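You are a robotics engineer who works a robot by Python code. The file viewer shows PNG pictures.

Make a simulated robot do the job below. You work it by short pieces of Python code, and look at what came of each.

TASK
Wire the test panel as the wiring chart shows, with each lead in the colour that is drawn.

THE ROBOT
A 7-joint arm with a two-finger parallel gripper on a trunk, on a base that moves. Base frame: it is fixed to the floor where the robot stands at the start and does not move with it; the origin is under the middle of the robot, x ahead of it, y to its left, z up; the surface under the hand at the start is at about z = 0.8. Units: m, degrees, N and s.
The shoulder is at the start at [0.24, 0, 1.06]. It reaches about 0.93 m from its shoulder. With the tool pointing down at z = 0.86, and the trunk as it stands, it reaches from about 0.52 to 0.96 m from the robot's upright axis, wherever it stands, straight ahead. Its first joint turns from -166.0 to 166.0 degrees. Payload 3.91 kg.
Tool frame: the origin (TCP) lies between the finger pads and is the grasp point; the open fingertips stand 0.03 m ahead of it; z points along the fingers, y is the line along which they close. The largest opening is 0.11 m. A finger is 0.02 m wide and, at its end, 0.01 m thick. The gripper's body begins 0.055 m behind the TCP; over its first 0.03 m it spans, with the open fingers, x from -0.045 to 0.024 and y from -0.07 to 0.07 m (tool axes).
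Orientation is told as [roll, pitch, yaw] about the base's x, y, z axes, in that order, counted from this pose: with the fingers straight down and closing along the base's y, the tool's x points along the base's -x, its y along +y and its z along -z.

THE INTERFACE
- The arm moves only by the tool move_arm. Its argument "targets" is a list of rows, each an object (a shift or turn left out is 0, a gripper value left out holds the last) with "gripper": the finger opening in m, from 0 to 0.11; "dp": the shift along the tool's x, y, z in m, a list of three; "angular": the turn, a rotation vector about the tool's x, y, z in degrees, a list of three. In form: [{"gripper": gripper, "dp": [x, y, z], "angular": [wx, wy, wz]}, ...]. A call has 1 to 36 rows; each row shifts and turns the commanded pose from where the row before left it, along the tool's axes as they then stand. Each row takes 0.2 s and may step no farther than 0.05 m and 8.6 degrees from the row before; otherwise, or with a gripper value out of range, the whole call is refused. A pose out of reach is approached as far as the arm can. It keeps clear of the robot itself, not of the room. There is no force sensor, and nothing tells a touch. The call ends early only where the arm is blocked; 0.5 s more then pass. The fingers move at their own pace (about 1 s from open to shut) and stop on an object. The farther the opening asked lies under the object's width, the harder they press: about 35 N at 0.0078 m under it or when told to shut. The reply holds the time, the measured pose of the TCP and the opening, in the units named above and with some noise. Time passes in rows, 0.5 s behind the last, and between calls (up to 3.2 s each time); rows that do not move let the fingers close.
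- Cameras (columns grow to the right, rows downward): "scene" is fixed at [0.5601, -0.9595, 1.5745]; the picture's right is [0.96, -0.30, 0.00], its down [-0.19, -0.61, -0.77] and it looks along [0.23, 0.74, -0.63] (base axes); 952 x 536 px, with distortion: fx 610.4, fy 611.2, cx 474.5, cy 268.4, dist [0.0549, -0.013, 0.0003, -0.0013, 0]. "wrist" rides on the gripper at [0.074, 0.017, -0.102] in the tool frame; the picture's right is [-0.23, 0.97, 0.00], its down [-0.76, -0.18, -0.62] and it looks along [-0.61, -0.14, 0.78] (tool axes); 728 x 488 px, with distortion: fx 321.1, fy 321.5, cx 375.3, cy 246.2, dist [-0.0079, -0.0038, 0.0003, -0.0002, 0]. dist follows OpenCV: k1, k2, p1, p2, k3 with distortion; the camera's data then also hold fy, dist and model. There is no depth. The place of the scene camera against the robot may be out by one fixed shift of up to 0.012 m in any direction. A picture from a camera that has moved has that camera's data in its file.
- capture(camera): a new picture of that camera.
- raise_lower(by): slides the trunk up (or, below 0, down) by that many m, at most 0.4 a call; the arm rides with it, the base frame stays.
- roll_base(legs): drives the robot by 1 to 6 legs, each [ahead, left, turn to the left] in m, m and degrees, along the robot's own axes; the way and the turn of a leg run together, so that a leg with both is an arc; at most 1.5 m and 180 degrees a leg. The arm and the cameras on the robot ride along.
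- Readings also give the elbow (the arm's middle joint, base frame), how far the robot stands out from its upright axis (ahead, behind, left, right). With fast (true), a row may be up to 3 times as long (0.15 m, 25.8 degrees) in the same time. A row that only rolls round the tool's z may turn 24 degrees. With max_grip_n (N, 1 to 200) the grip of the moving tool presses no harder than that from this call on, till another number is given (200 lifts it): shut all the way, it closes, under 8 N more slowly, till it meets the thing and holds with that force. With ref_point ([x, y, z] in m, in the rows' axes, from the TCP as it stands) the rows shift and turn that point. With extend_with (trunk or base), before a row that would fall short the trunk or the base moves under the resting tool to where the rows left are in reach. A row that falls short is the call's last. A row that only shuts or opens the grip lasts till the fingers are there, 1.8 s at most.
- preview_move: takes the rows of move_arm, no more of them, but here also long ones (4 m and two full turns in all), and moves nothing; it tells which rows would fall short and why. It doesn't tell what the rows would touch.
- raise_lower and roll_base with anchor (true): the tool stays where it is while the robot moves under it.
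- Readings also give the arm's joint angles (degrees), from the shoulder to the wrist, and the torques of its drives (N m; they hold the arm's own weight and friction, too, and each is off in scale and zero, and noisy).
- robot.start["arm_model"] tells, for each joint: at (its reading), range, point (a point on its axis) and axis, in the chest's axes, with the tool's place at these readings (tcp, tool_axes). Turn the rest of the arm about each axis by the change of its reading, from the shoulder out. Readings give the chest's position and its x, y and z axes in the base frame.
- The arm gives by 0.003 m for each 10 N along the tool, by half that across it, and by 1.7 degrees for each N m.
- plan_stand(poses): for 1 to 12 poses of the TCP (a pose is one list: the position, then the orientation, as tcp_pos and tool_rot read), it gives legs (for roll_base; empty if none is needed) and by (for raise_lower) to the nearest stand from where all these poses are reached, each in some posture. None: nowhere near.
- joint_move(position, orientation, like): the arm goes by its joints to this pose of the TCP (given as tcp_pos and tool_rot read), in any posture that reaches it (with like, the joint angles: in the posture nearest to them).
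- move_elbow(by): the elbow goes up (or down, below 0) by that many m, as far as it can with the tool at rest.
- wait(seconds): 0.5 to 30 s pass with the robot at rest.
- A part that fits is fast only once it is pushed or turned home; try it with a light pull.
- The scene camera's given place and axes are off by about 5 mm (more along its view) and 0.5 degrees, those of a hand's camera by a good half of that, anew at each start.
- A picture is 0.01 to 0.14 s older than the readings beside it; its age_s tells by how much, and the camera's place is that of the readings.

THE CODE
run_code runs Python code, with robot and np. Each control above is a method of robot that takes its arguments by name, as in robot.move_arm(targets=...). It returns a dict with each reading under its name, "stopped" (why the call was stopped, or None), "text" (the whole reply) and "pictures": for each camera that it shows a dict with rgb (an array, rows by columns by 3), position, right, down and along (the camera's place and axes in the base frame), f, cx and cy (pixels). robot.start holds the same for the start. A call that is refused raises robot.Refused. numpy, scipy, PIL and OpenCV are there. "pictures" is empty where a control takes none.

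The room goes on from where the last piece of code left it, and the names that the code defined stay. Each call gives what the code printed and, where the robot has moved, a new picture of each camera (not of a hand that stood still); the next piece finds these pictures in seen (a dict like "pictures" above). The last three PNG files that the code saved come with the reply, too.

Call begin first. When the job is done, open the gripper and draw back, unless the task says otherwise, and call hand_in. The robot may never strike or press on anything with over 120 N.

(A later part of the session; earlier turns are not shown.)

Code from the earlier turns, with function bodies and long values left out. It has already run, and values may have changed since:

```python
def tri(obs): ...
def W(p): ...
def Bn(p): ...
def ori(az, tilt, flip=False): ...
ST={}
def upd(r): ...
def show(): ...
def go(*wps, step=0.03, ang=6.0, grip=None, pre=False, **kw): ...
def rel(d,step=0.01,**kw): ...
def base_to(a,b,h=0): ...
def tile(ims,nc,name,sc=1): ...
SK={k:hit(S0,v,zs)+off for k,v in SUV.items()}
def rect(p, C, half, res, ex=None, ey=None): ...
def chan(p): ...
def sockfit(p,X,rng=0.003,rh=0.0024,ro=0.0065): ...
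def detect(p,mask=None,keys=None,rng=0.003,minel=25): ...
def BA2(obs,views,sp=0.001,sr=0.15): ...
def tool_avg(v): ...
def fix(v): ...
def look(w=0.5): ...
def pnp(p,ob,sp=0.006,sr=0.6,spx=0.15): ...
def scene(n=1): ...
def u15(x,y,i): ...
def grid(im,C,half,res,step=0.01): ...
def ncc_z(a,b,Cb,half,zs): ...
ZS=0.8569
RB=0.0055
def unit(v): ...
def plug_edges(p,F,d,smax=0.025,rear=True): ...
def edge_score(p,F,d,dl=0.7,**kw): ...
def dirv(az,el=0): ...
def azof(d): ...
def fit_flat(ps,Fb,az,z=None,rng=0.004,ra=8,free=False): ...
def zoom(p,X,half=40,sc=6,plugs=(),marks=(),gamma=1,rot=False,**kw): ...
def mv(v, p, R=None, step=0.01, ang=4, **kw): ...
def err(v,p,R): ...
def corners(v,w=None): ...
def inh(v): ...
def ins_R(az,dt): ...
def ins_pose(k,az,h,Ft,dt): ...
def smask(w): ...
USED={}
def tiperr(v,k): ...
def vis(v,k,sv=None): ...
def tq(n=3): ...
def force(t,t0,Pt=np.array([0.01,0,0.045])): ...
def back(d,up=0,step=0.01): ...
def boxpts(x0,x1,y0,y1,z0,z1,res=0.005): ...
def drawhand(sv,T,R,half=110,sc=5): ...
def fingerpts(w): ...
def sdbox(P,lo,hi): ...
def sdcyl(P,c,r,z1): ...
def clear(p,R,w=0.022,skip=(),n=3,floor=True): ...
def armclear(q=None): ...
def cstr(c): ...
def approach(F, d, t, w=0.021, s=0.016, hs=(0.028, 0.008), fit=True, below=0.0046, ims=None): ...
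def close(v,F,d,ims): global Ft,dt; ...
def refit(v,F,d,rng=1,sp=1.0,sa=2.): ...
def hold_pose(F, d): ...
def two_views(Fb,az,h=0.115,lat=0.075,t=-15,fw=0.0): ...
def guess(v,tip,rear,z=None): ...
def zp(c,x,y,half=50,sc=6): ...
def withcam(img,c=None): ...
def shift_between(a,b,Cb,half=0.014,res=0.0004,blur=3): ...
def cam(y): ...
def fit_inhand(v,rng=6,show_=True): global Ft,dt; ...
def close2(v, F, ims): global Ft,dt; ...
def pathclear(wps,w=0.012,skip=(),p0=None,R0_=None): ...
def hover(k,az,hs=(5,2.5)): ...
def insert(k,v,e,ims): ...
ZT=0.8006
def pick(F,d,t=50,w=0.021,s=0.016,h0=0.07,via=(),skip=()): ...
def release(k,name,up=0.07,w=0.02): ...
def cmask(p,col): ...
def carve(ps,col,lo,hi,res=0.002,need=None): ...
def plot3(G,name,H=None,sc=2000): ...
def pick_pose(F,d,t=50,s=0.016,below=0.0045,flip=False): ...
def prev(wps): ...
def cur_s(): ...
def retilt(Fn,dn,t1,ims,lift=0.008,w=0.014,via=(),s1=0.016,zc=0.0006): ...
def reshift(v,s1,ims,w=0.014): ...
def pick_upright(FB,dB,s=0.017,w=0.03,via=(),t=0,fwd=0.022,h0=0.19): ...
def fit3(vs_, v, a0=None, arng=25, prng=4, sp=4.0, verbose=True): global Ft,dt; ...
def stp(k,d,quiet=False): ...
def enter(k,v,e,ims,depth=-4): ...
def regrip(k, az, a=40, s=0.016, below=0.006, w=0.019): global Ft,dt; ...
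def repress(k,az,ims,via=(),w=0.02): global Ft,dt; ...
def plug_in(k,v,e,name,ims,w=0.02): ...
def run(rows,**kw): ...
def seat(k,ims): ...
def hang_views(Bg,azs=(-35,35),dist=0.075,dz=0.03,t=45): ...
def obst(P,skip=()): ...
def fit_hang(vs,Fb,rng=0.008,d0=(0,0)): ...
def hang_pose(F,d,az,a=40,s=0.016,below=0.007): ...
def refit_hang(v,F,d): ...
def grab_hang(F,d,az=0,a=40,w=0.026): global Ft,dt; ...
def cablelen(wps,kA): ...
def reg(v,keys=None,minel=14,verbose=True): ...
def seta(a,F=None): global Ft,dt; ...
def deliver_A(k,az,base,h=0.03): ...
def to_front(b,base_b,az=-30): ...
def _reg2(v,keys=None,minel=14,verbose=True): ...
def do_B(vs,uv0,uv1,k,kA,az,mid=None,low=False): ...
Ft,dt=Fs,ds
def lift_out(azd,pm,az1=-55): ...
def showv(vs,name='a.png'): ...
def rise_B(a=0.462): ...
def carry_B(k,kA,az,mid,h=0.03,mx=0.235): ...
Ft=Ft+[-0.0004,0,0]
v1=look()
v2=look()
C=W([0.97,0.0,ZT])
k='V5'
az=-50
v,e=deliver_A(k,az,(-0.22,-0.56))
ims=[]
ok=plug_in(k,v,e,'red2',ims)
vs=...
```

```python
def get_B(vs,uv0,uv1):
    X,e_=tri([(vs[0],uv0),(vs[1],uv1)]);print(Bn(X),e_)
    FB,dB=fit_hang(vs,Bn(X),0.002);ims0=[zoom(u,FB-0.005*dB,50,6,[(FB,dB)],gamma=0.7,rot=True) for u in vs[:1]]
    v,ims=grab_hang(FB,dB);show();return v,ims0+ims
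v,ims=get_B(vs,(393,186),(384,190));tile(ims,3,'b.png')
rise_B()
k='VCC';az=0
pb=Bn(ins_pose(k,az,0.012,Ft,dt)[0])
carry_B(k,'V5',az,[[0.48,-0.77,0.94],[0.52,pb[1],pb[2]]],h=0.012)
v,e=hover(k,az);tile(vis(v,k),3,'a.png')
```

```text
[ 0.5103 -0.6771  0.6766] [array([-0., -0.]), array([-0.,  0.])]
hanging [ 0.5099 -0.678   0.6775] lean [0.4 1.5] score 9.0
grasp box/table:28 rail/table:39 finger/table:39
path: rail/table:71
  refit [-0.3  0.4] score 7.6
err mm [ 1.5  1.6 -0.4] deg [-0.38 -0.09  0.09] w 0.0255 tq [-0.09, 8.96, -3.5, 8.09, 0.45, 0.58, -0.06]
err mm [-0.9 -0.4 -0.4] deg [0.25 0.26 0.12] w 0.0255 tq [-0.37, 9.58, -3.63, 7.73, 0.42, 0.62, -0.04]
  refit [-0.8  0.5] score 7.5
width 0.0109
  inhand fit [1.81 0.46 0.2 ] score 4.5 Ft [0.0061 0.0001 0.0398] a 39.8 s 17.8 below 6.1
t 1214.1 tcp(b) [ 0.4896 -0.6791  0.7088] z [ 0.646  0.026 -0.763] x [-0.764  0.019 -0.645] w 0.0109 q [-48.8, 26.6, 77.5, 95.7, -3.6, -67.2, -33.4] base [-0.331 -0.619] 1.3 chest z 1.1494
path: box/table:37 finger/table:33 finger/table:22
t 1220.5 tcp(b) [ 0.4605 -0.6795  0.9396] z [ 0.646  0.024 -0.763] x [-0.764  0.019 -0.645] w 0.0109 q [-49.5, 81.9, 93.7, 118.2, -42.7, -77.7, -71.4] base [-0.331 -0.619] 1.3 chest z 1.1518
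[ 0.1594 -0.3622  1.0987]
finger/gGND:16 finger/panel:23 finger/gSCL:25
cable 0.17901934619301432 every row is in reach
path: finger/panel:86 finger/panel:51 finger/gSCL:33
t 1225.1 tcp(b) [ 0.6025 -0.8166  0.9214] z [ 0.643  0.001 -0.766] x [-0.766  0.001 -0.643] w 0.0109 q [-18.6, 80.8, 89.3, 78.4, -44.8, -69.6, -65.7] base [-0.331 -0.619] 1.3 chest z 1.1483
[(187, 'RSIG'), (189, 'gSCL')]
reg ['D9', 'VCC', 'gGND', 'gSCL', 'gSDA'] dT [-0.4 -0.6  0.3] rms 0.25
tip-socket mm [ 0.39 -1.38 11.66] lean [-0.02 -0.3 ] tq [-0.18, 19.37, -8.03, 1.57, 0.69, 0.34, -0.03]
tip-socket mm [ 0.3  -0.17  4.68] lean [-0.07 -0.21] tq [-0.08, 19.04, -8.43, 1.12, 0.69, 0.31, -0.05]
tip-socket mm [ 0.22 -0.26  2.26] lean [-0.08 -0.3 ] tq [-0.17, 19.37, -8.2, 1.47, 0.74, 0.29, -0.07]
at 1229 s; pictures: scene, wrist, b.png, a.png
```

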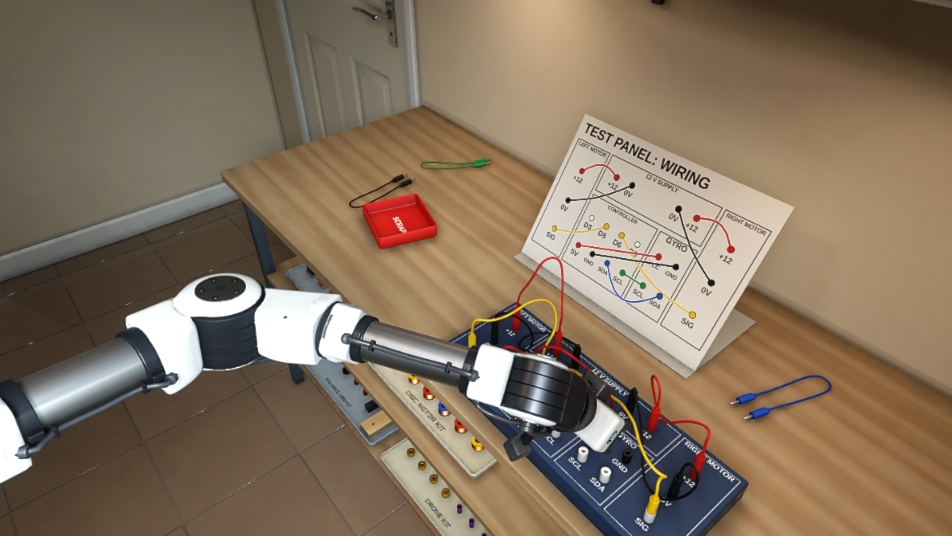

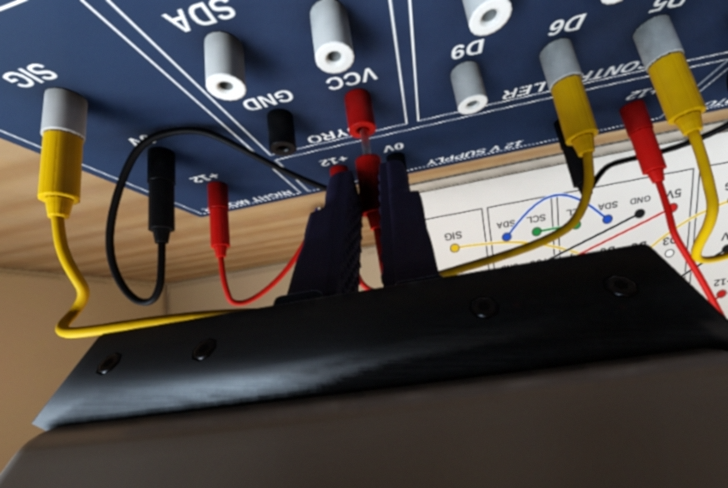

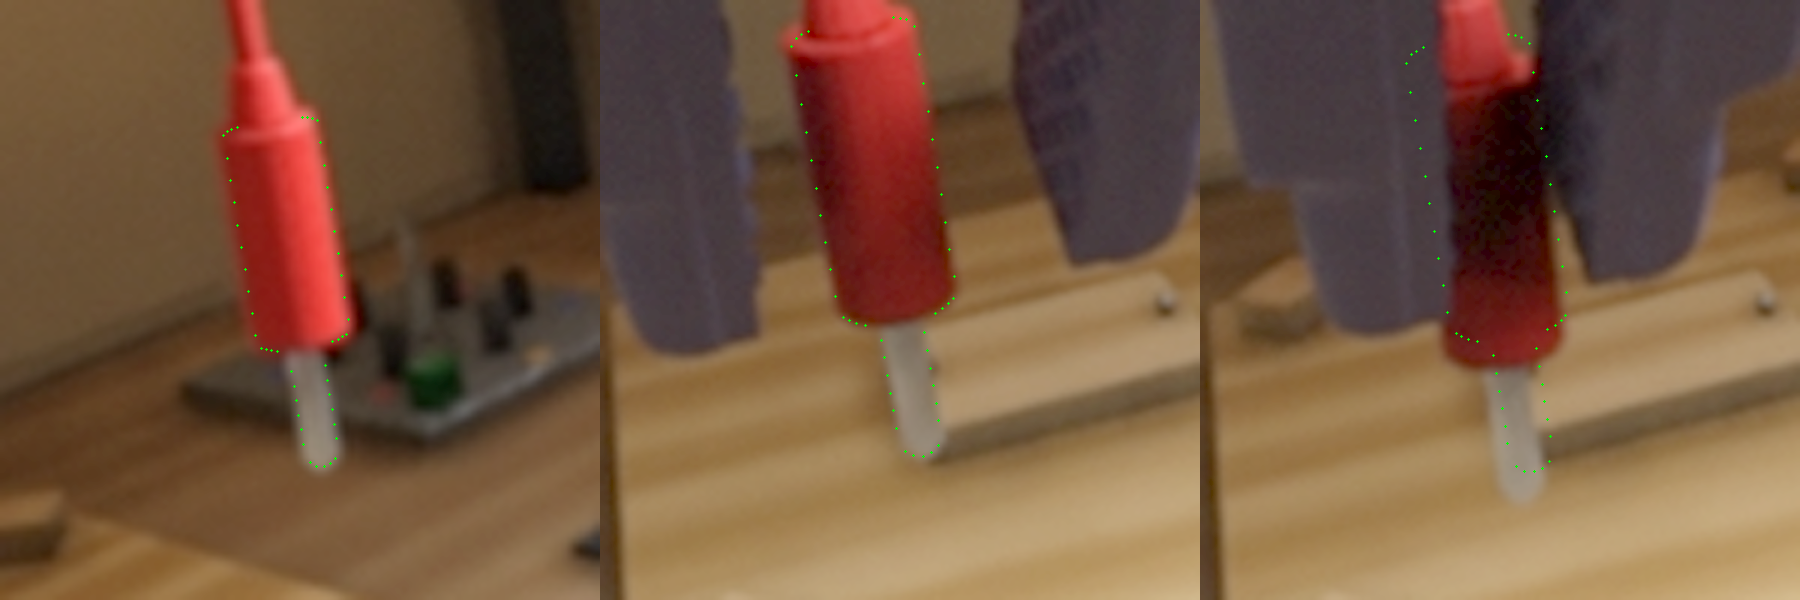

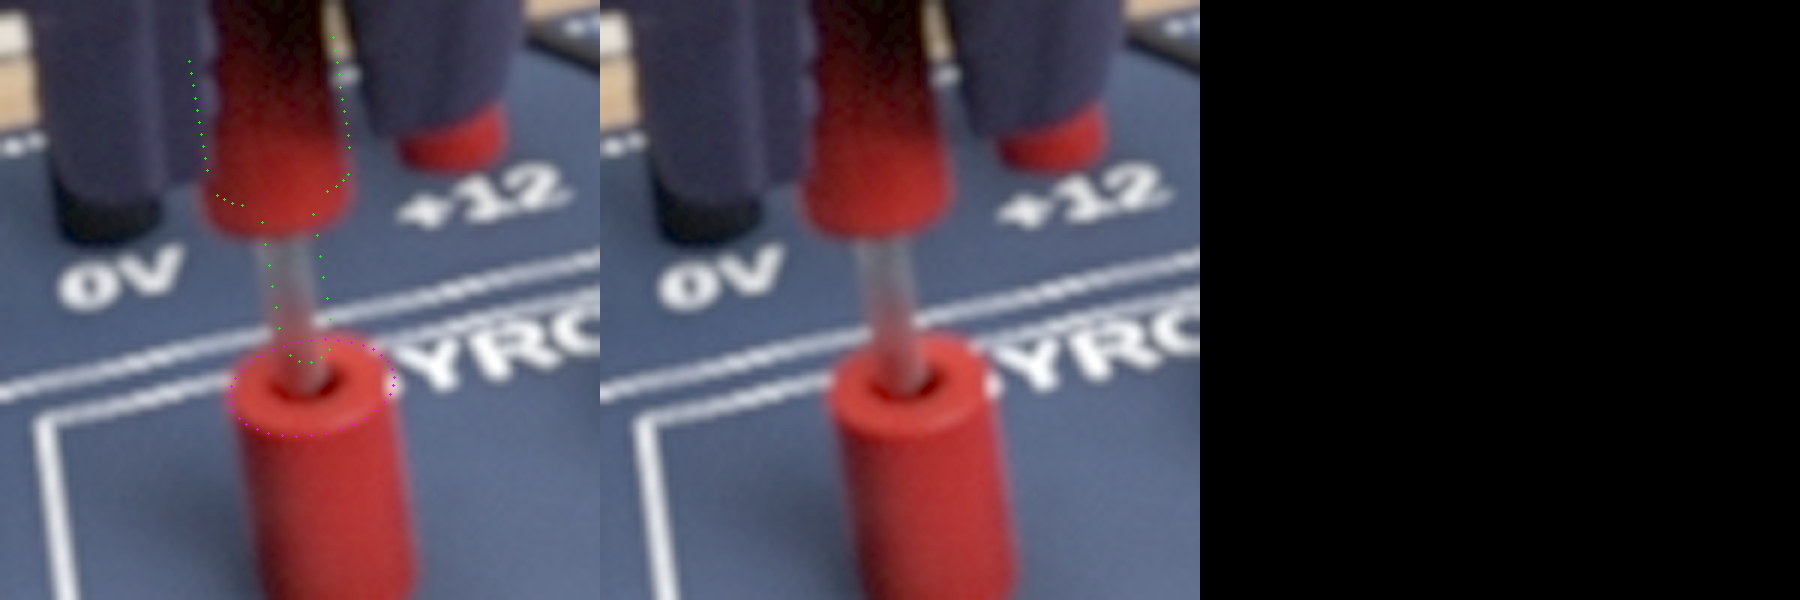

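```python
rel([0,0,0.005],step=0.003);v=reg(look(),verbose=False)
ims=[fit_inhand(v,5)]
v,e=hover(k,az);ims+=vis(v,k);tile(ims,3,'a.png')
```

```text
inhand fit [2.76 0.49 0.64] score 6.6 Ft [0.0079 0.0001 0.0419] a 39.8 s 20.6 below 6.1
reg ['D9', 'VCC', 'gGND', 'gSDA'] dT [-0.9 -0.7  0.1] rms 0.18
tip-socket mm [-0.66 -0.13 12.48] lean [-0.06 -0.27] tq [-0.29, 18.94, -8.11, 1.39, 0.77, 0.34, -0.05]
tip-socket mm [-0.09  0.06  5.29] lean [-0.07 -0.26] tq [-0.13, 18.83, -8.0, 1.4, 0.69, 0.29, -0.09]
tip-socket mm [-0.07  0.1   2.16] lean [-0.07 -0.25] tq [-0.26, 19.55, -8.18, 1.74, 0.69, 0.3, -0.08]
at 1234 s; pictures: scene, wrist, a.png
```

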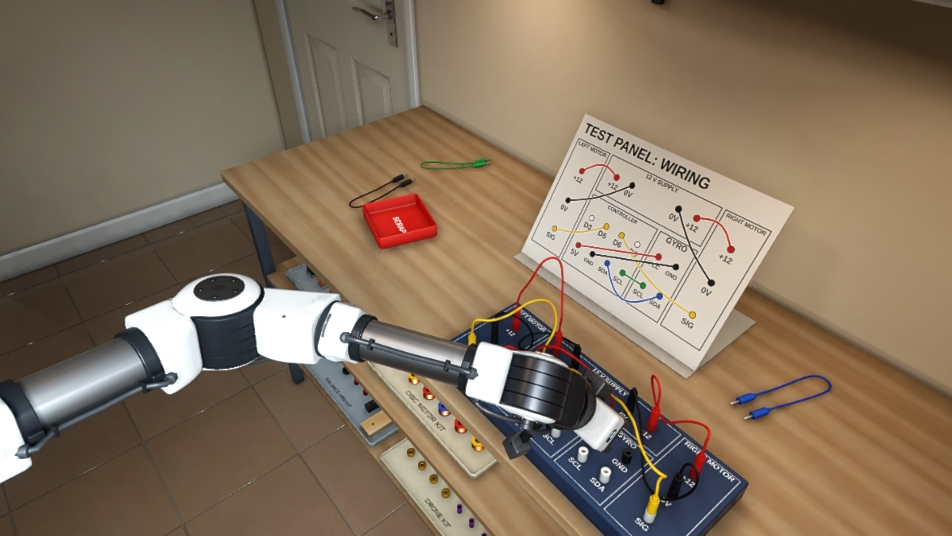

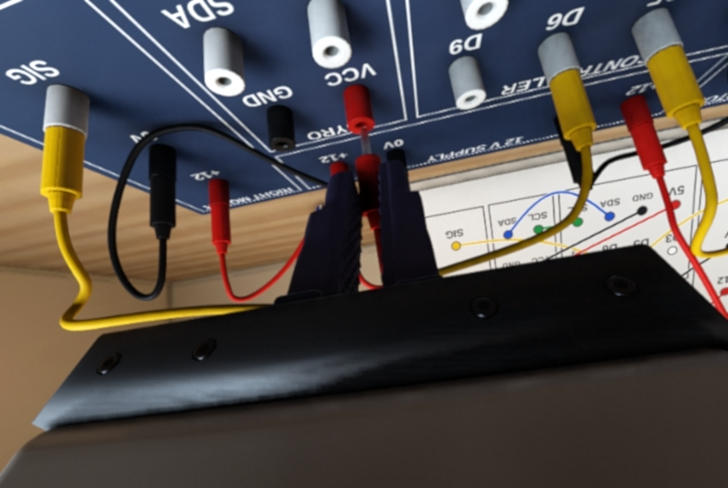

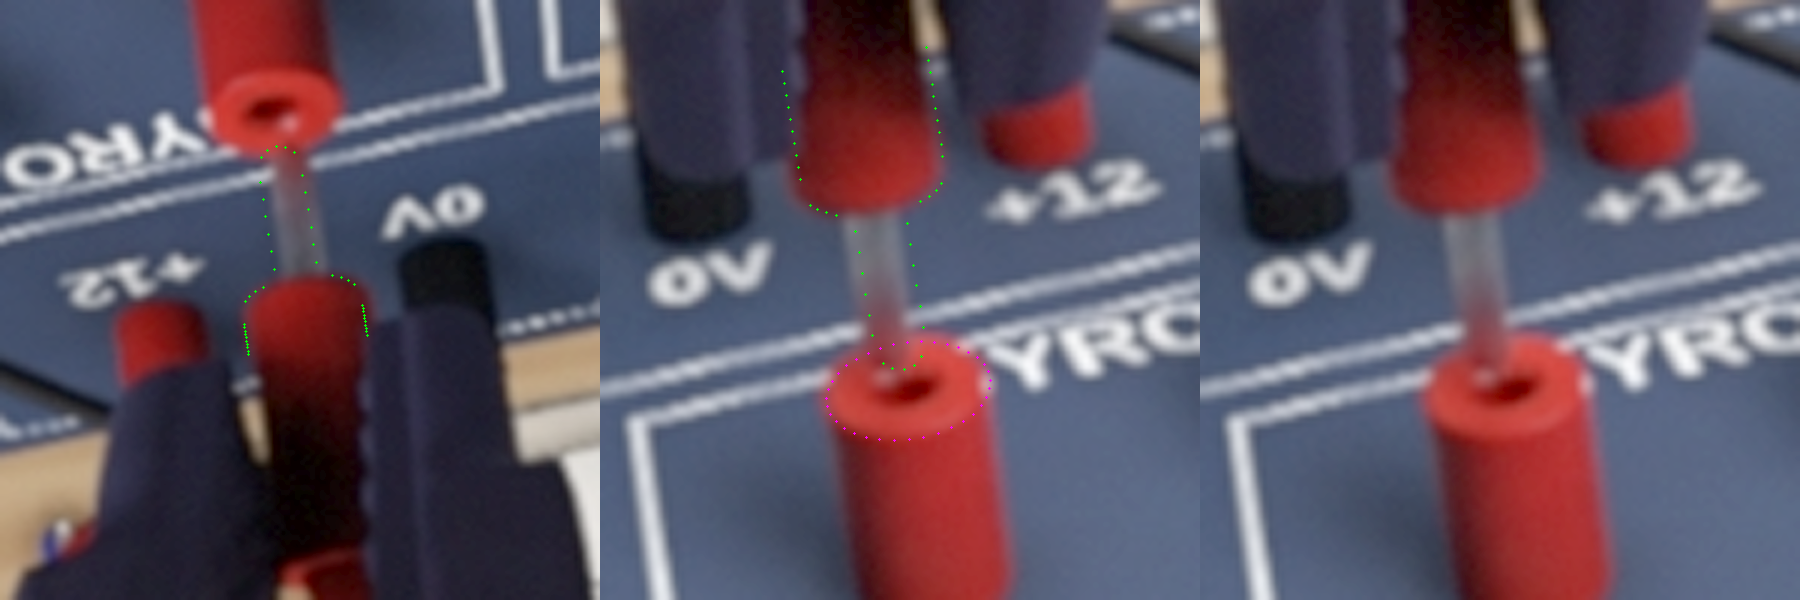

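```python
Ft[1]=0.0008;e=tiperr(v,k)
ims=[];ok=plug_in(k,v,e,'red2',ims)
tile(ims,3,'a.png');show()
```

```text
tip-socket mm [-0.07  0.8   2.15] lean [-0.07 -0.25] tq [-0.26, 19.55, -8.18, 1.74, 0.69, 0.3, -0.08]
  e [-0.   0.8 -0.1] F [ 0.   0.1 -0.1]
  e [-0.3  0.  -3. ] F [ 0.5 -0.1  1. ]
  pushed: e [  0.    0.2 -15.6] F [ 0.8  1.1 18.2]
  pull test: moved 0.0 mm at -2.8 N
  pressed: e [ -0.    0.3 -15.5] F [-0.8  0.4 14.1]
seated True
t 1264.9 tcp(b) [ 0.5804 -0.8165  0.9906] z [ 0.64  -0.002 -0.768] x [-0.768  0.011 -0.64 ] w 0.0194 q [-21.0, 86.1, 85.9, 85.2, -49.9, -75.7, -65.5] base [-0.331 -0.619] 1.3 chest z 1.1494
at 1265 s; pictures: scene, wrist, a.png
```

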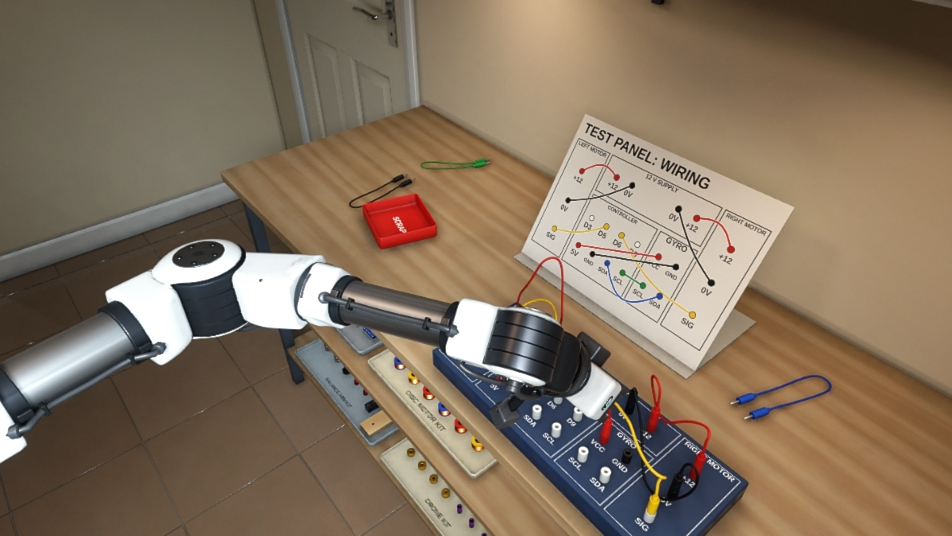

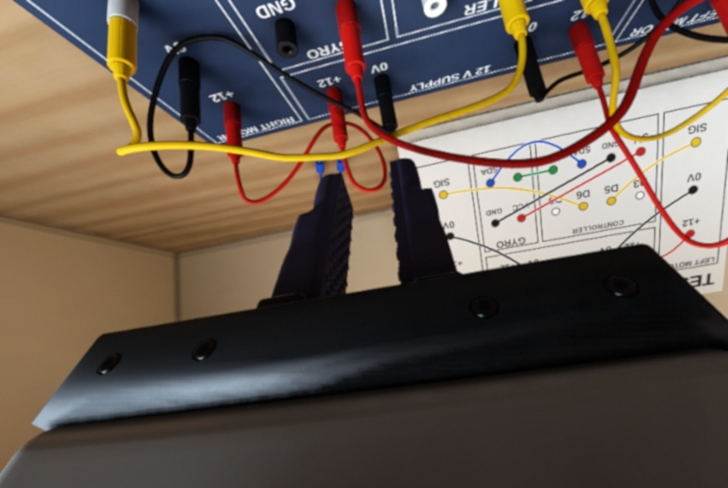

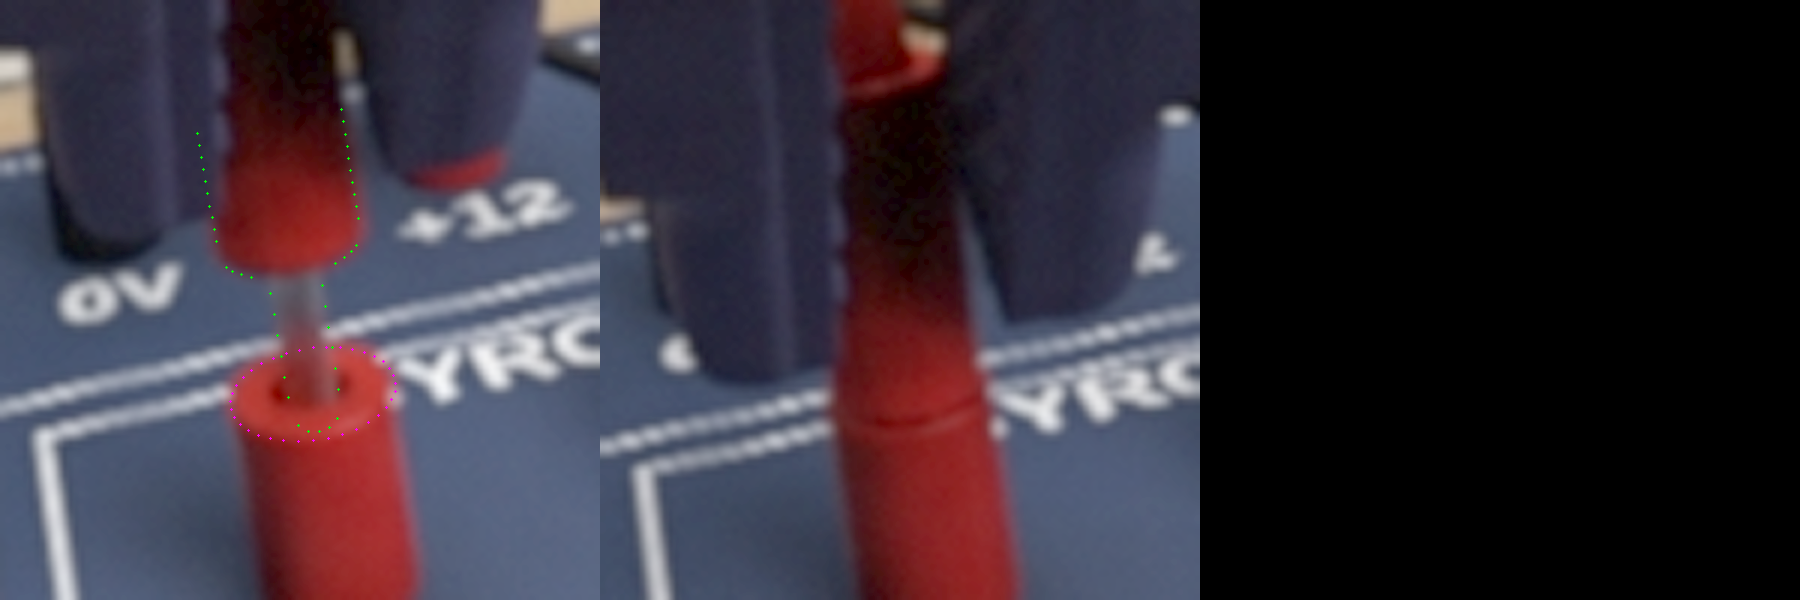

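```python
go(([0.52,-0.8165,1.01],ori(0,40)),([0.48,-0.70,1.12],ori(0,20)),step=0.025)
upd(robot.roll_base(legs=[[0,0.55,0]]));base_to(0.0,-0.05);show()
wps=[([0.92,-0.04,1.0],ori(-10,10)),([1.02,-0.04,0.91],ori(-20,5))]
print(prev(wps));pathclear(wps,0.11)
go(*wps,grip=0.11,step=0.025);g1=look();show();print(armclear())
wps=[([0.98,-0.05,0.91],ori(-90,0))]
print(prev(wps));pathclear(wps,0.11)
go(*wps,grip=0.11,step=0.025,ang=7);g2=look();show();print(armclear())
wps=[([0.83,0.0,0.91],ori(-100,0))]
go(*wps,grip=0.11,step=0.025,ang=7);v1=look()
wps=[([0.82,0.01,0.92],ori(-170,-25))]
print(prev(wps));pathclear(wps,0.11)
go(*wps,grip=0.11,step=0.025,ang=7);v2=look();show();print(armclear())
C=W([0.99,-0.04,ZT+RB]);C2=W([0.82,0.0,ZT+RB])
tile([grid(rect(u,C,0.10,0.0003),C,0.10,0.0003,0.02) for u in (g1,g2)]+[grid(rect(u,C2,0.10,0.0003),C2,0.10,0.0003,0.02) for u in (v1,v2)],2,'a.png')
```

```text
t 1274.9 tcp(b) [ 0.8198 -0.1461  1.1208] z [ 0.337 -0.015 -0.941] x [-0.941  0.021 -0.337] w 0.0194 q [-36.2, 94.2, 69.6, 95.5, -79.4, -98.9, -55.7] base [ 0.01  -0.049] -0.2 chest z 1.1497
would fall short: row 2 (row 2: the arm is stretched; short by 0.034 m and 3.0 degrees; no clear posture reaches the last pose from here; it does with the base 0.1 m ahead and 0.0 to the left; it does with the tool turned by [22.0, -20.0, 2.0] degrees about the base axes; with extend_with the robot looks for a place from which the rows are in reach)
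path: wrist/shelf:50 box/wall:59
!! ['out of reach, approached as far as the arm can: row 13 (row 13: the arm is stretched; short by 0.012 m and 1.0 degrees)']
Traceback (most recent call last):
  File "code121", line 5, in <module>
    go(*wps,grip=0.11,step=0.025);g1=look();show();print(armclear())
    ~~^^^^^^^^^^^^^^^^^^^^^^^^^^^
  File "code69", line 9, in run
    print('!!',[l for l in r['text'].split('\n') if 'short' in l or 'stop' in l]);raise Exception('move did not finish')
                                                                                  ^^^^^^^^^^^^^^^^^^^^^^^^^^^^^^^^^^^^^^
Exception: move did not finish
at 1278 s; pictures: scene, wrist
```

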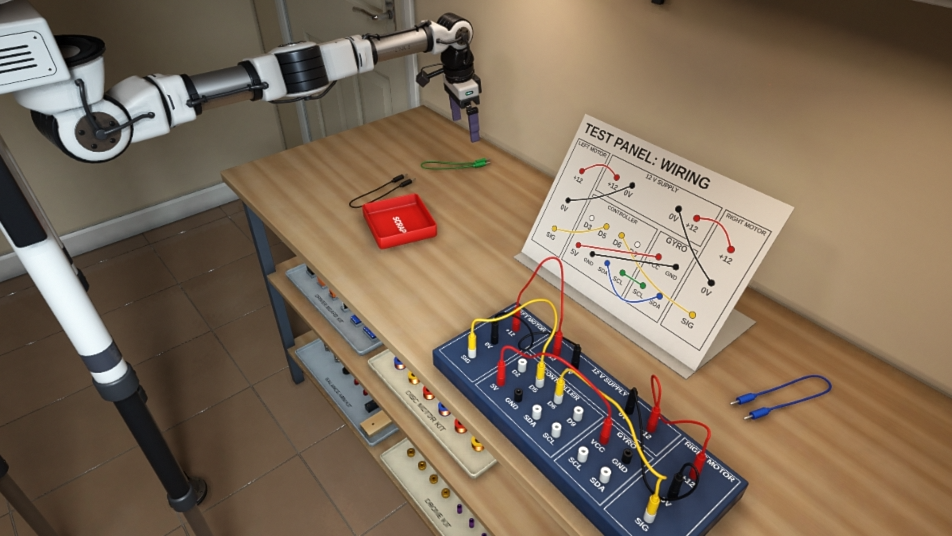

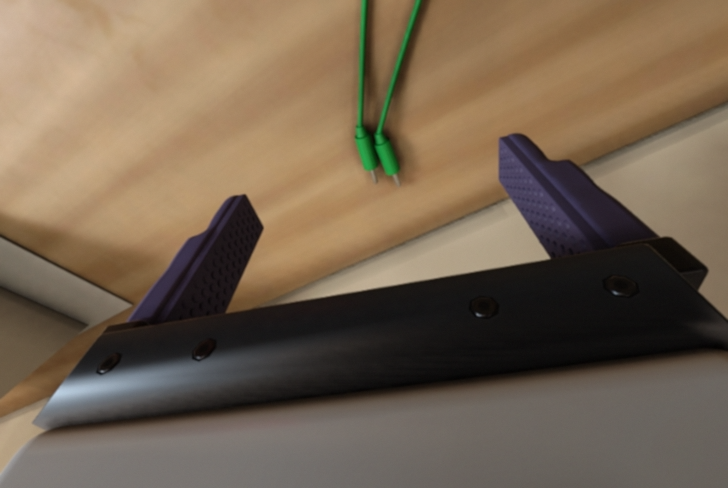

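```python
g1=look();show()
wps=[([0.95,-0.04,0.92],ori(-30,5)),([0.95,-0.04,0.91],ori(-110,-10))]
print(prev(wps));pathclear(wps,0.11)
go(*wps,grip=0.11,step=0.025,ang=7);g2=look();show();print(armclear())
wps=[([0.83,0.0,0.91],ori(-100,0))]
go(*wps,grip=0.11,step=0.025,ang=7);v1=look()
wps=[([0.82,0.01,0.92],ori(-170,-25))]
print(prev(wps));pathclear(wps,0.11)
go(*wps,grip=0.11,step=0.025,ang=7);v2=look();show();print(armclear())
C=W([0.99,-0.04,ZT+RB]);C2=W([0.82,0.0,ZT+RB])
tile([grid(rect(u,C,0.10,0.0003),C,0.10,0.0003,0.02) for u in (g1,g2)]+[grid(rect(u,C2,0.10,0.0003),C2,0.10,0.0003,0.02) for u in (v1,v2)],2,'a.png')
```

```text
t 1278.8 tcp(b) [ 0.993  -0.0395  0.9333] z [ 0.106 -0.029 -0.994] x [-0.949  0.296 -0.11 ] w 0.11 q [-7.8, 86.9, 73.7, 13.7, -74.6, -84.4, 11.9] base [ 0.01  -0.049] -0.2 chest z 1.1528
every row is in reach
path: finger/table:89 finger/table:78
t 1282.6 tcp(b) [ 0.9532 -0.0382  0.9114] z [ 0.057  0.16  -0.985] x [0.34  0.925 0.17 ] w 0.11 q [-20.5, 86.6, 88.9, 44.5, -77.1, -89.0, 85.8] base [ 0.01  -0.049] -0.2 chest z 1.146
[(130, 'wall'), (182, 'shelf')]
every row is in reach
path: finger/table:76
t 1287.9 tcp(b) [0.8195 0.0099 0.9192] z [ 0.414  0.075 -0.907] x [0.893 0.161 0.421] w 0.11 q [-58.1, 86.6, 93.6, 105.8, -64.0, -74.9, 118.3] base [ 0.01  -0.049] -0.2 chest z 1.1465
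[(222, 'tray'), (229, 'shelf')]
at 1288 s; pictures: scene, wrist, a.png
```

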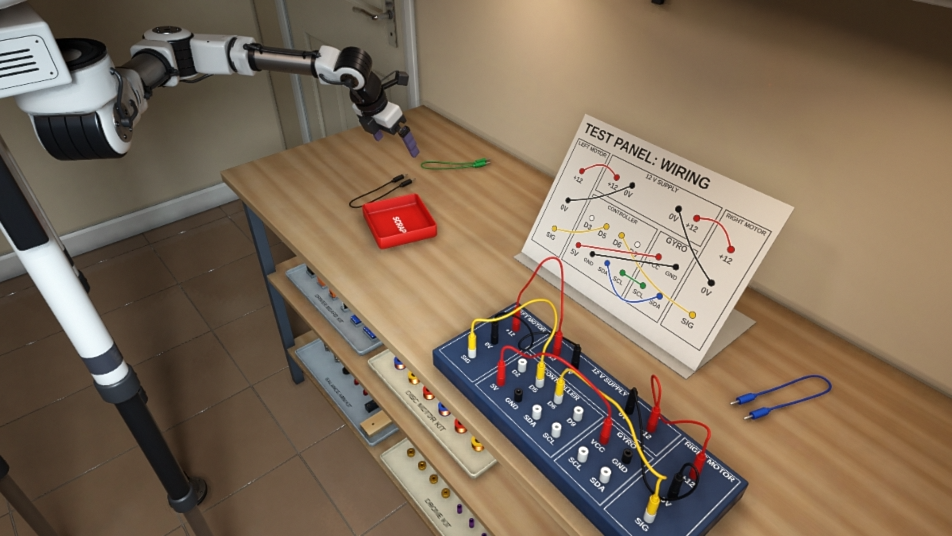

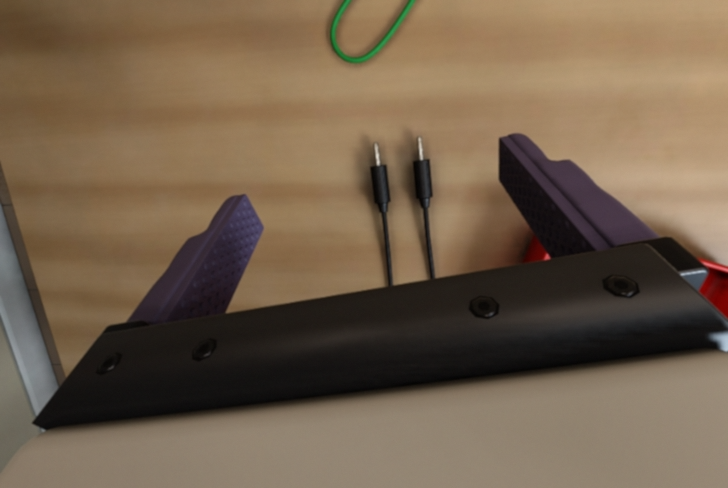

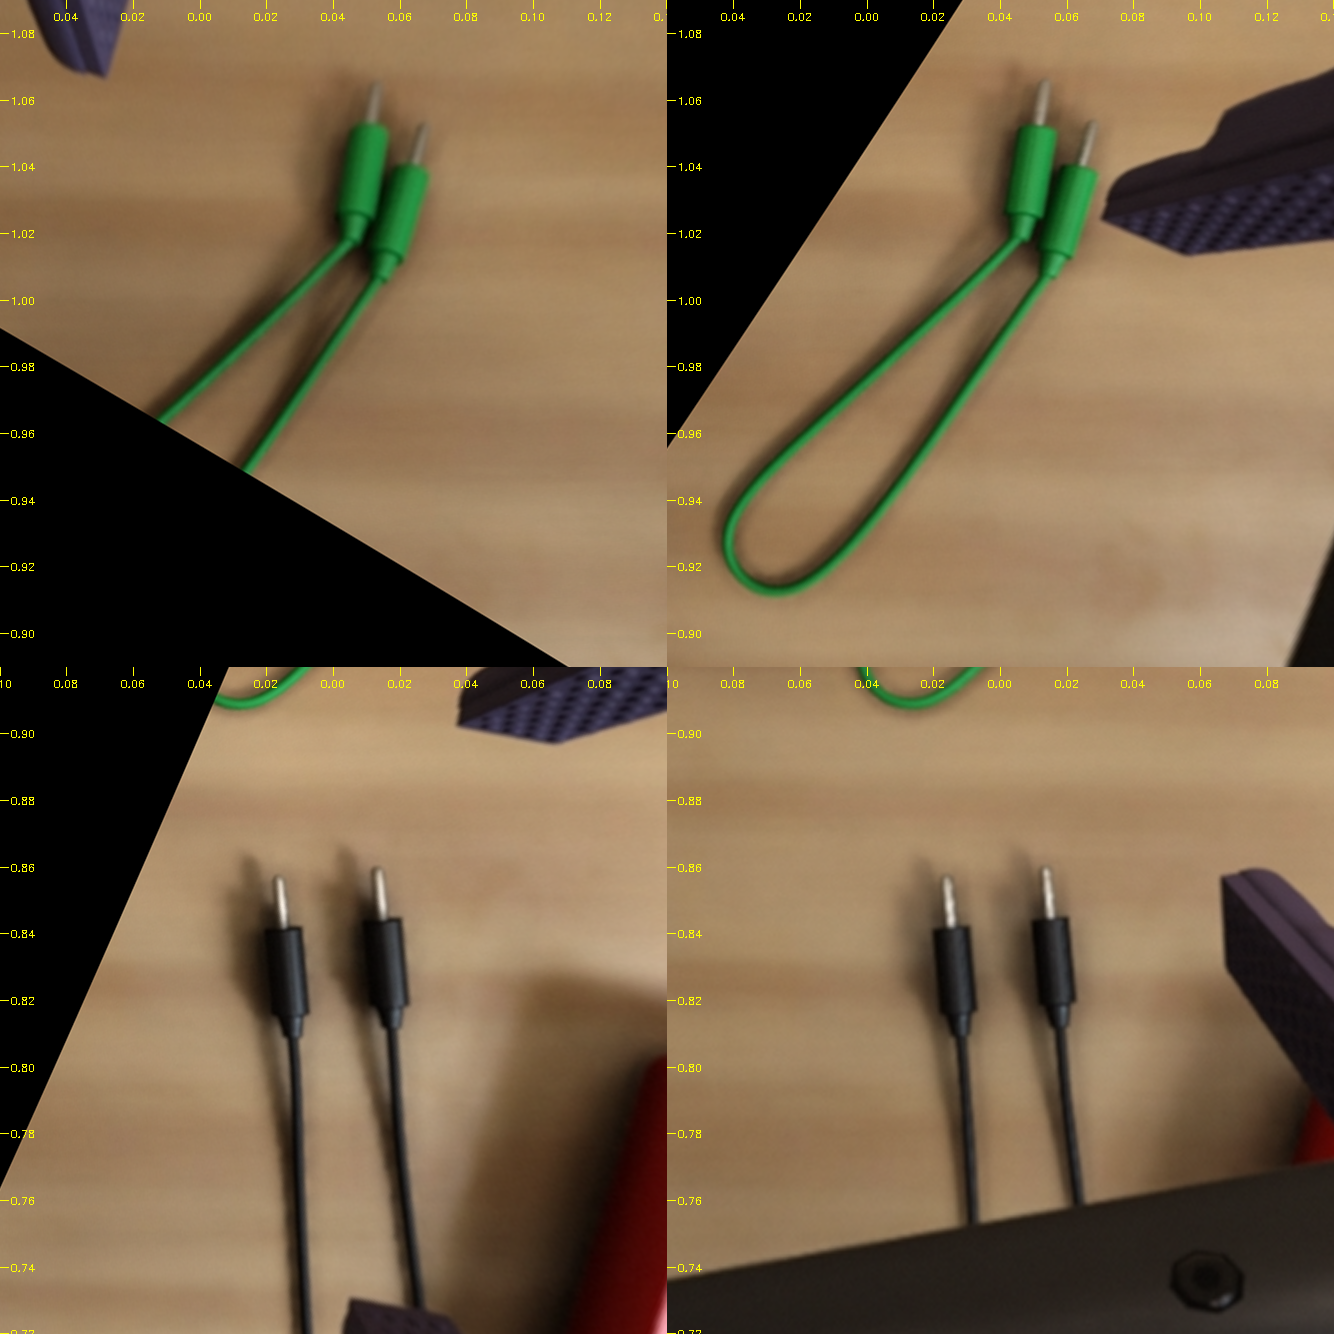

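```python
F,d=fit_flat([v1,v2],(0.842,0.0145),4,rng=0.002)
pp,Rp=pick_pose(F,d,50);print(prev([(Bn(pp)+[0,0,0.07],Rp),(Bn(pp),Rp)]))
v,F,d,ims=pick(F,d,50)
v=close2(v,F,ims);Ft[1]=0.0001;show();tile(ims,3,'a.png')
```

```text
plug front [0.8415 0.0145 0.8061] az 3.6 el 0.0 score 9.6
every row is in reach
at grasp: finger/table:1 rail/tray:32 box/table:34 rail/table:45
path: finger/table:71
t 1289.1 tcp(b) [0.8091 0.0123 0.8981] z [ 0.767  0.046 -0.64 ] x [0.639 0.041 0.768] w 0.0206 q [-68.6, 80.1, 102.4, 119.8, -28.0, -61.1, 108.1] base [ 0.01  -0.049] -0.2 chest z 1.1447
arm [(150, 'tray'), (175, 'table')]
err mm [-0.7 -0.6  1.3] deg [ 0.15  0.22 -0.04] w 0.0206 tq [0.06, 13.1, -8.18, 2.82, 0.79, 0.26, -0.08]
  refit [ 0.1 -0.3  0.1] score 8.7
err mm [ 0.9  0.3 -0.1] deg [ 0.13  0.22 -0.19] w 0.0206 tq [-0.18, 13.45, -7.87, 3.08, 0.76, 0.26, -0.09]
  refit [0.3 0.5 0.3] score 8.6
err mm [0.5 0.  0.8] deg [ 0.   -0.24  0.04] w 0.0206 tq [0.05, 12.74, -8.1, 3.2, 0.76, 0.27, -0.09]
err mm [-0.6  0.8 -0.7] deg [-0.05 -0.19  0.08] w 0.0206 tq [-0.13, 13.04, -8.14, 3.3, 0.79, 0.23, -0.1]
  refit [0.2 0.4 0.6] score 8.1
width 0.0106
  inhand fit [ 0.14 -0.34 -0.16] score 8.8 Ft [0.005  0.0003 0.0394] a 39.9 s 16.8 below 5.5
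t 1297.1 tcp(b) [0.8095 0.0129 0.8275] z [ 0.765  0.062 -0.641] x [0.639 0.055 0.767] w 0.0106 q [-68.2, 73.5, 108.9, 114.9, -18.3, -58.2, 105.4] base [ 0.01  -0.049] -0.2 chest z 1.1447
at 1297 s; pictures: scene, wrist, a.png
```

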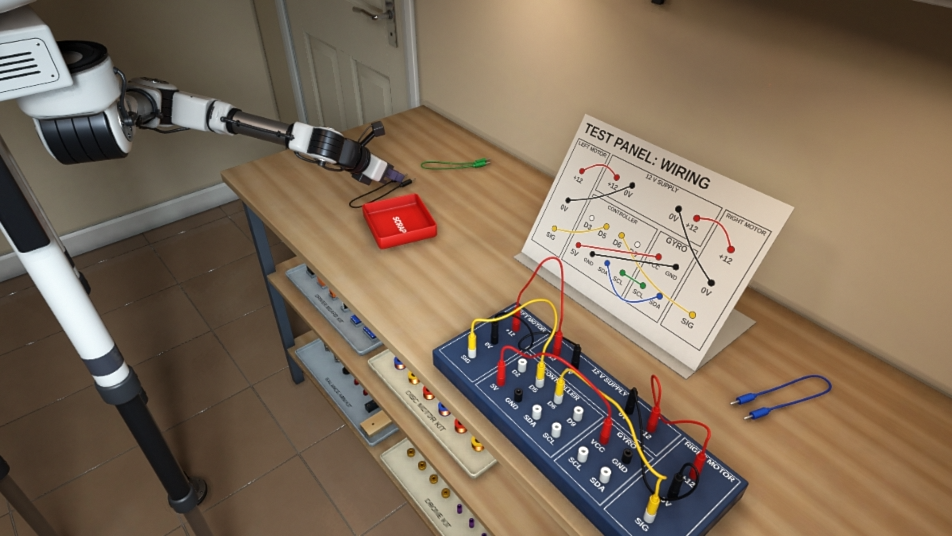

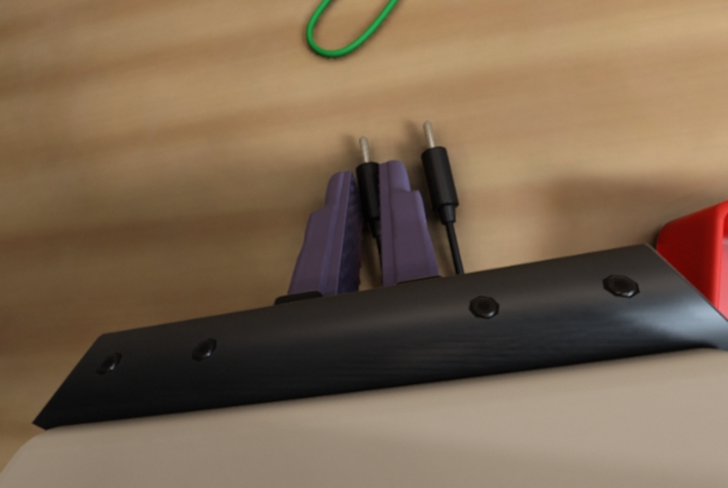

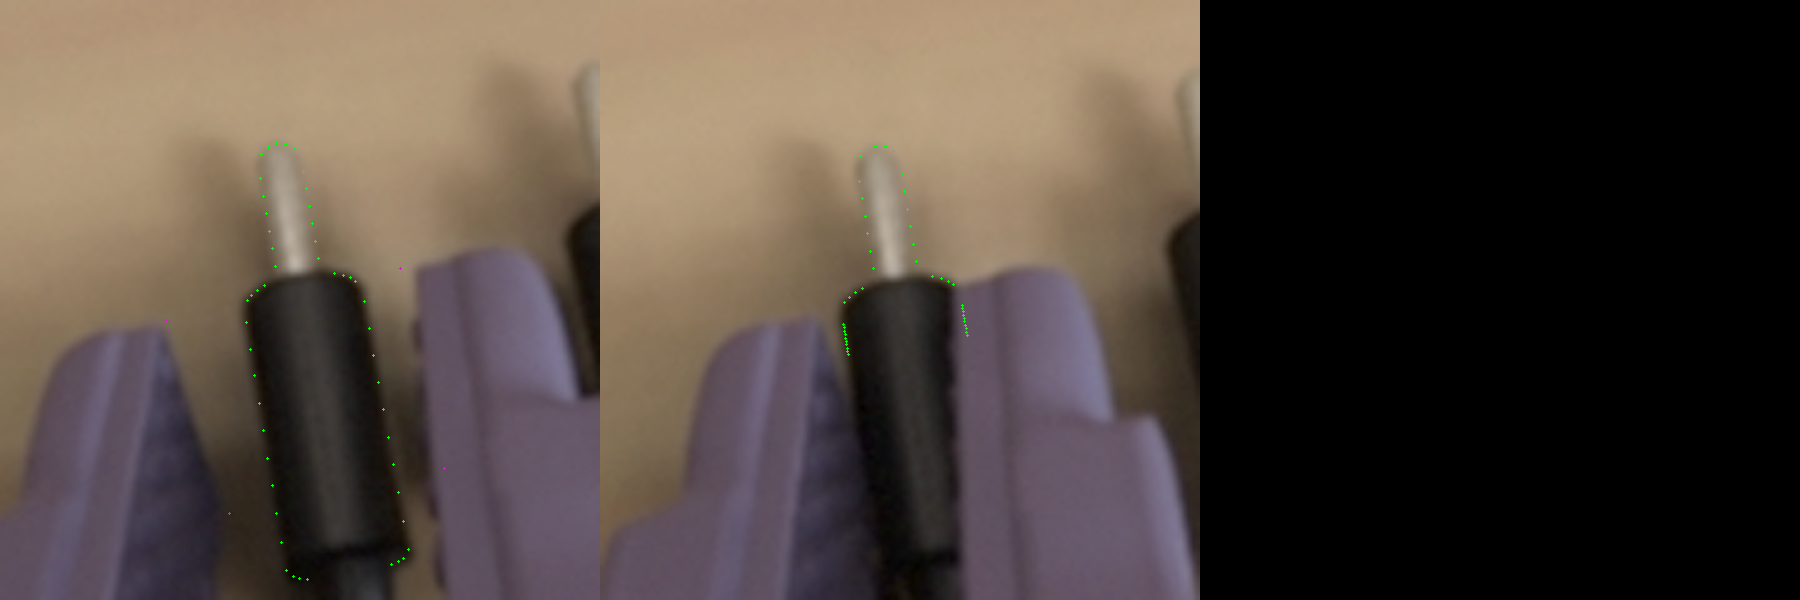

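```python
lift_out(4,(0.80,0.05))
v=look();tile([fit_inhand(v,2)],1,'a.png')
for kk in ('GND','gGND'):
  for a_ in (-60,-45,-30,-20,0,20,30,45,60): print(kk,a_,cstr(clear(*ins_pose(kk,a_,-0.016,Ft,dt),0.02,skip=[kk],n=3)))
```

```text
every row is in reach
path: finger/table:34 finger/table:92 wrist/shelf:79
t 1305.8 tcp(b) [0.8007 0.0505 1.128 ] z [ 0.362 -0.527 -0.769] x [-0.442  0.629 -0.639] w 0.0103 q [-64.5, 80.1, 59.4, 94.9, -100.2, -85.4, 25.1] base [ 0.01  -0.049] -0.2 chest z 1.1506
[(97, 'shelf'), (236, 'table')]
  inhand fit [-0.03  0.27  0.16] score 7.4 Ft [0.005  0.0001 0.0394] a 39.9 s 16.8 below 5.5
GND -60 finger/V5:-1 finger/D5:19 finger/panel:22
GND -45 finger/V5:-3 finger/panel:22 finger/D5:22
GND -30 finger/V5:4 finger/SDA:21 finger/panel:22
GND -20 finger/V5:7 finger/SDA:20 finger/panel:22
GND 0 finger/V5:12 finger/SDA:16 finger/panel:22
GND 20 finger/SDA:12 finger/V5:13 finger/panel:22
GND 30 finger/SDA:12 finger/V5:14 finger/panel:22
GND 45 finger/SDA:13 finger/V5:18 finger/panel:22
GND 60 finger/SDA:17 finger/D5:19 finger/panel:22
gGND -60 finger/VCC:-1 finger/gSDA:16 finger/panel:22
gGND -45 finger/VCC:-3 finger/gSDA:17 finger/panel:22
gGND -30 finger/VCC:4 finger/gSDA:19 finger/panel:22
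gGND -20 finger/VCC:7 finger/gSDA:21 finger/panel:22
gGND 0 finger/VCC:12 finger/panel:22 finger/gSDA:24
gGND 20 finger/VCC:13 finger/gSDA:21 finger/panel:22
gGND 30 finger/VCC:14 finger/gSDA:19 finger/panel:22
gGND 45 finger/gSDA:17 finger/VCC:18 finger/panel:22
gGND 60 finger/gSDA:17 finger/R0:17 finger/panel:22
at 1307 s; pictures: scene, wrist, a.png
```

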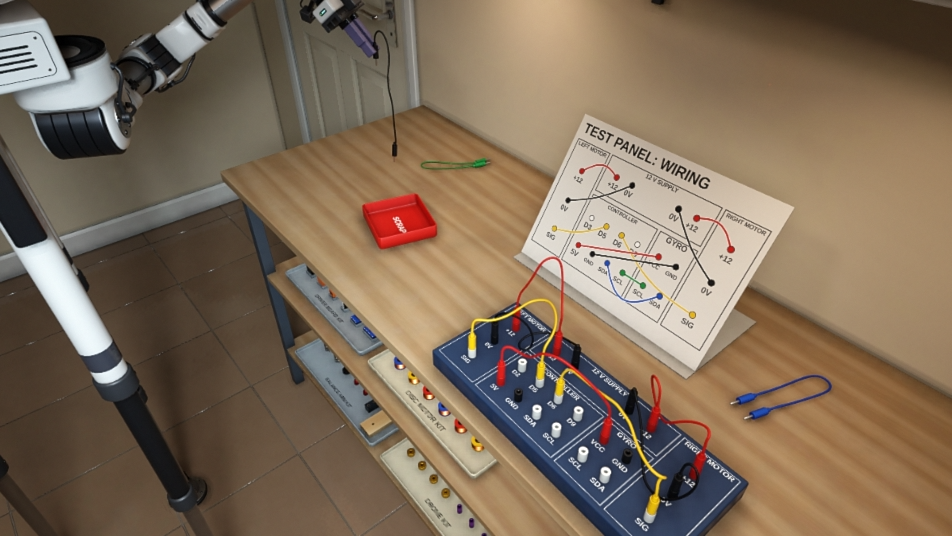

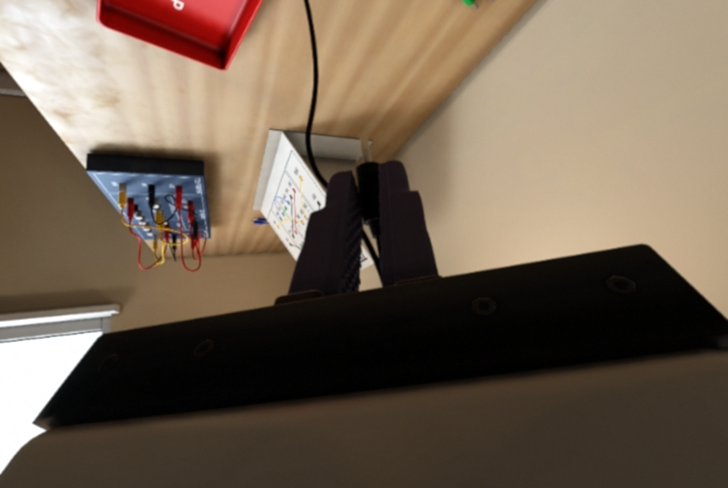

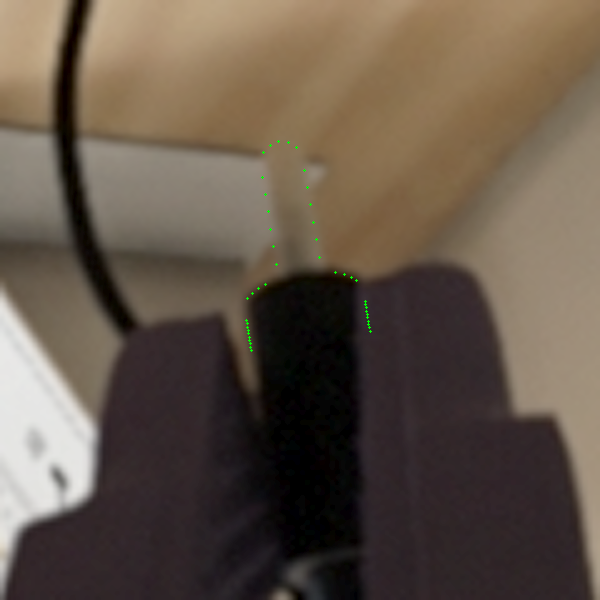

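```python
def tp(a,b,h,az):
    p,R=ins_pose(W([a,b,ZS]),az,h,Ft,dt);return (Bn(p),R)
def deliver2(k,base,path,az):
    # path: list of (a,b,h,az) of the plug; the first is reached from above in front of the bench
    w0=tp(*path[0]);p=Bn(ST['p']);bs=Bn(list(ST['r']['robot x, y, heading'][:2])+[0])
    go(([0.43-base[0]+bs[0],p[1],1.13],w0[1]),step=0.015,ang=4)
    upd(robot.roll_base(legs=[[float(base[0]-bs[0]),0,0]]));base_to(*base);show();upd(robot.wait(seconds=2))
    s=Bn(SK[k]);wps=[([w0[0][0],w0[0][1],1.13],w0[1])]+[tp(*x) for x in path]+[tp(s[0],s[1],0.012,az)];t=prev(wps);print(t)
    if pathclear(wps)<4 or 'short' in t: raise Exception('path')
    go(wps[0],step=0.015);upd(robot.wait(seconds=2));go(wps[1],step=0.015);upd(robot.wait(seconds=1));go(*wps[2:],step=0.008,ang=4);show();print(armclear())
k='GND';az=-12
deliver2(k,(-0.25,-0.60),[(0.44,-0.72,0.02,-55),(0.545,-0.72,0.014,-55),(0.555,-0.695,0.012,-15)],az)
v,e=hover(k,az);tile(vis(v,k),3,'a.png')
```

```text
t 1319.2 tcp(b) [ 0.4327 -0.4878  1.131 ] z [ 0.375 -0.522 -0.766] x [-0.447  0.622 -0.643] w 0.0103 q [-77.8, 75.1, 57.1, 115.8, -103.3, -87.9, 17.1] base [-0.246 -0.594] 0.4 chest z 1.1517
every row is in reach
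path: finger/V5:246 finger/panel:108 finger/GND:42 finger/V5:35 finger/V5:18
t 1337.2 tcp(b) [ 0.5573 -0.6835  0.9199] z [ 0.625 -0.132 -0.769] x [-0.753  0.157 -0.639] w 0.0103 q [-49.1, 63.7, 84.2, 114.6, -38.4, -78.5, -47.9] base [-0.246 -0.595] 0.4 chest z 1.1499
[(182, 'V5'), (193, 'LSIG')]
reg ['D3', 'D9', 'GND', 'SDA', 'SCL', 'gGND', 'gSCL', 'gSDA'] dT [-0.8  0.3 -0. ] rms 1.07
tip-socket mm [-1.58  0.91 12.07] lean [0.1  0.35] tq [-0.28, 13.29, -7.72, 3.62, 0.71, 0.5, -0.08]
tip-socket mm [ 1.35 -1.    4.78] lean [0.09 0.37] tq [-0.15, 13.32, -7.72, 3.89, 0.62, 0.5, -0.07]
tip-socket mm [0.4  0.01 2.01] lean [0.12 0.34] tq [-0.12, 13.2, -7.85, 3.94, 0.63, 0.48, -0.07]
at 1341 s; pictures: scene, wrist, a.png
```

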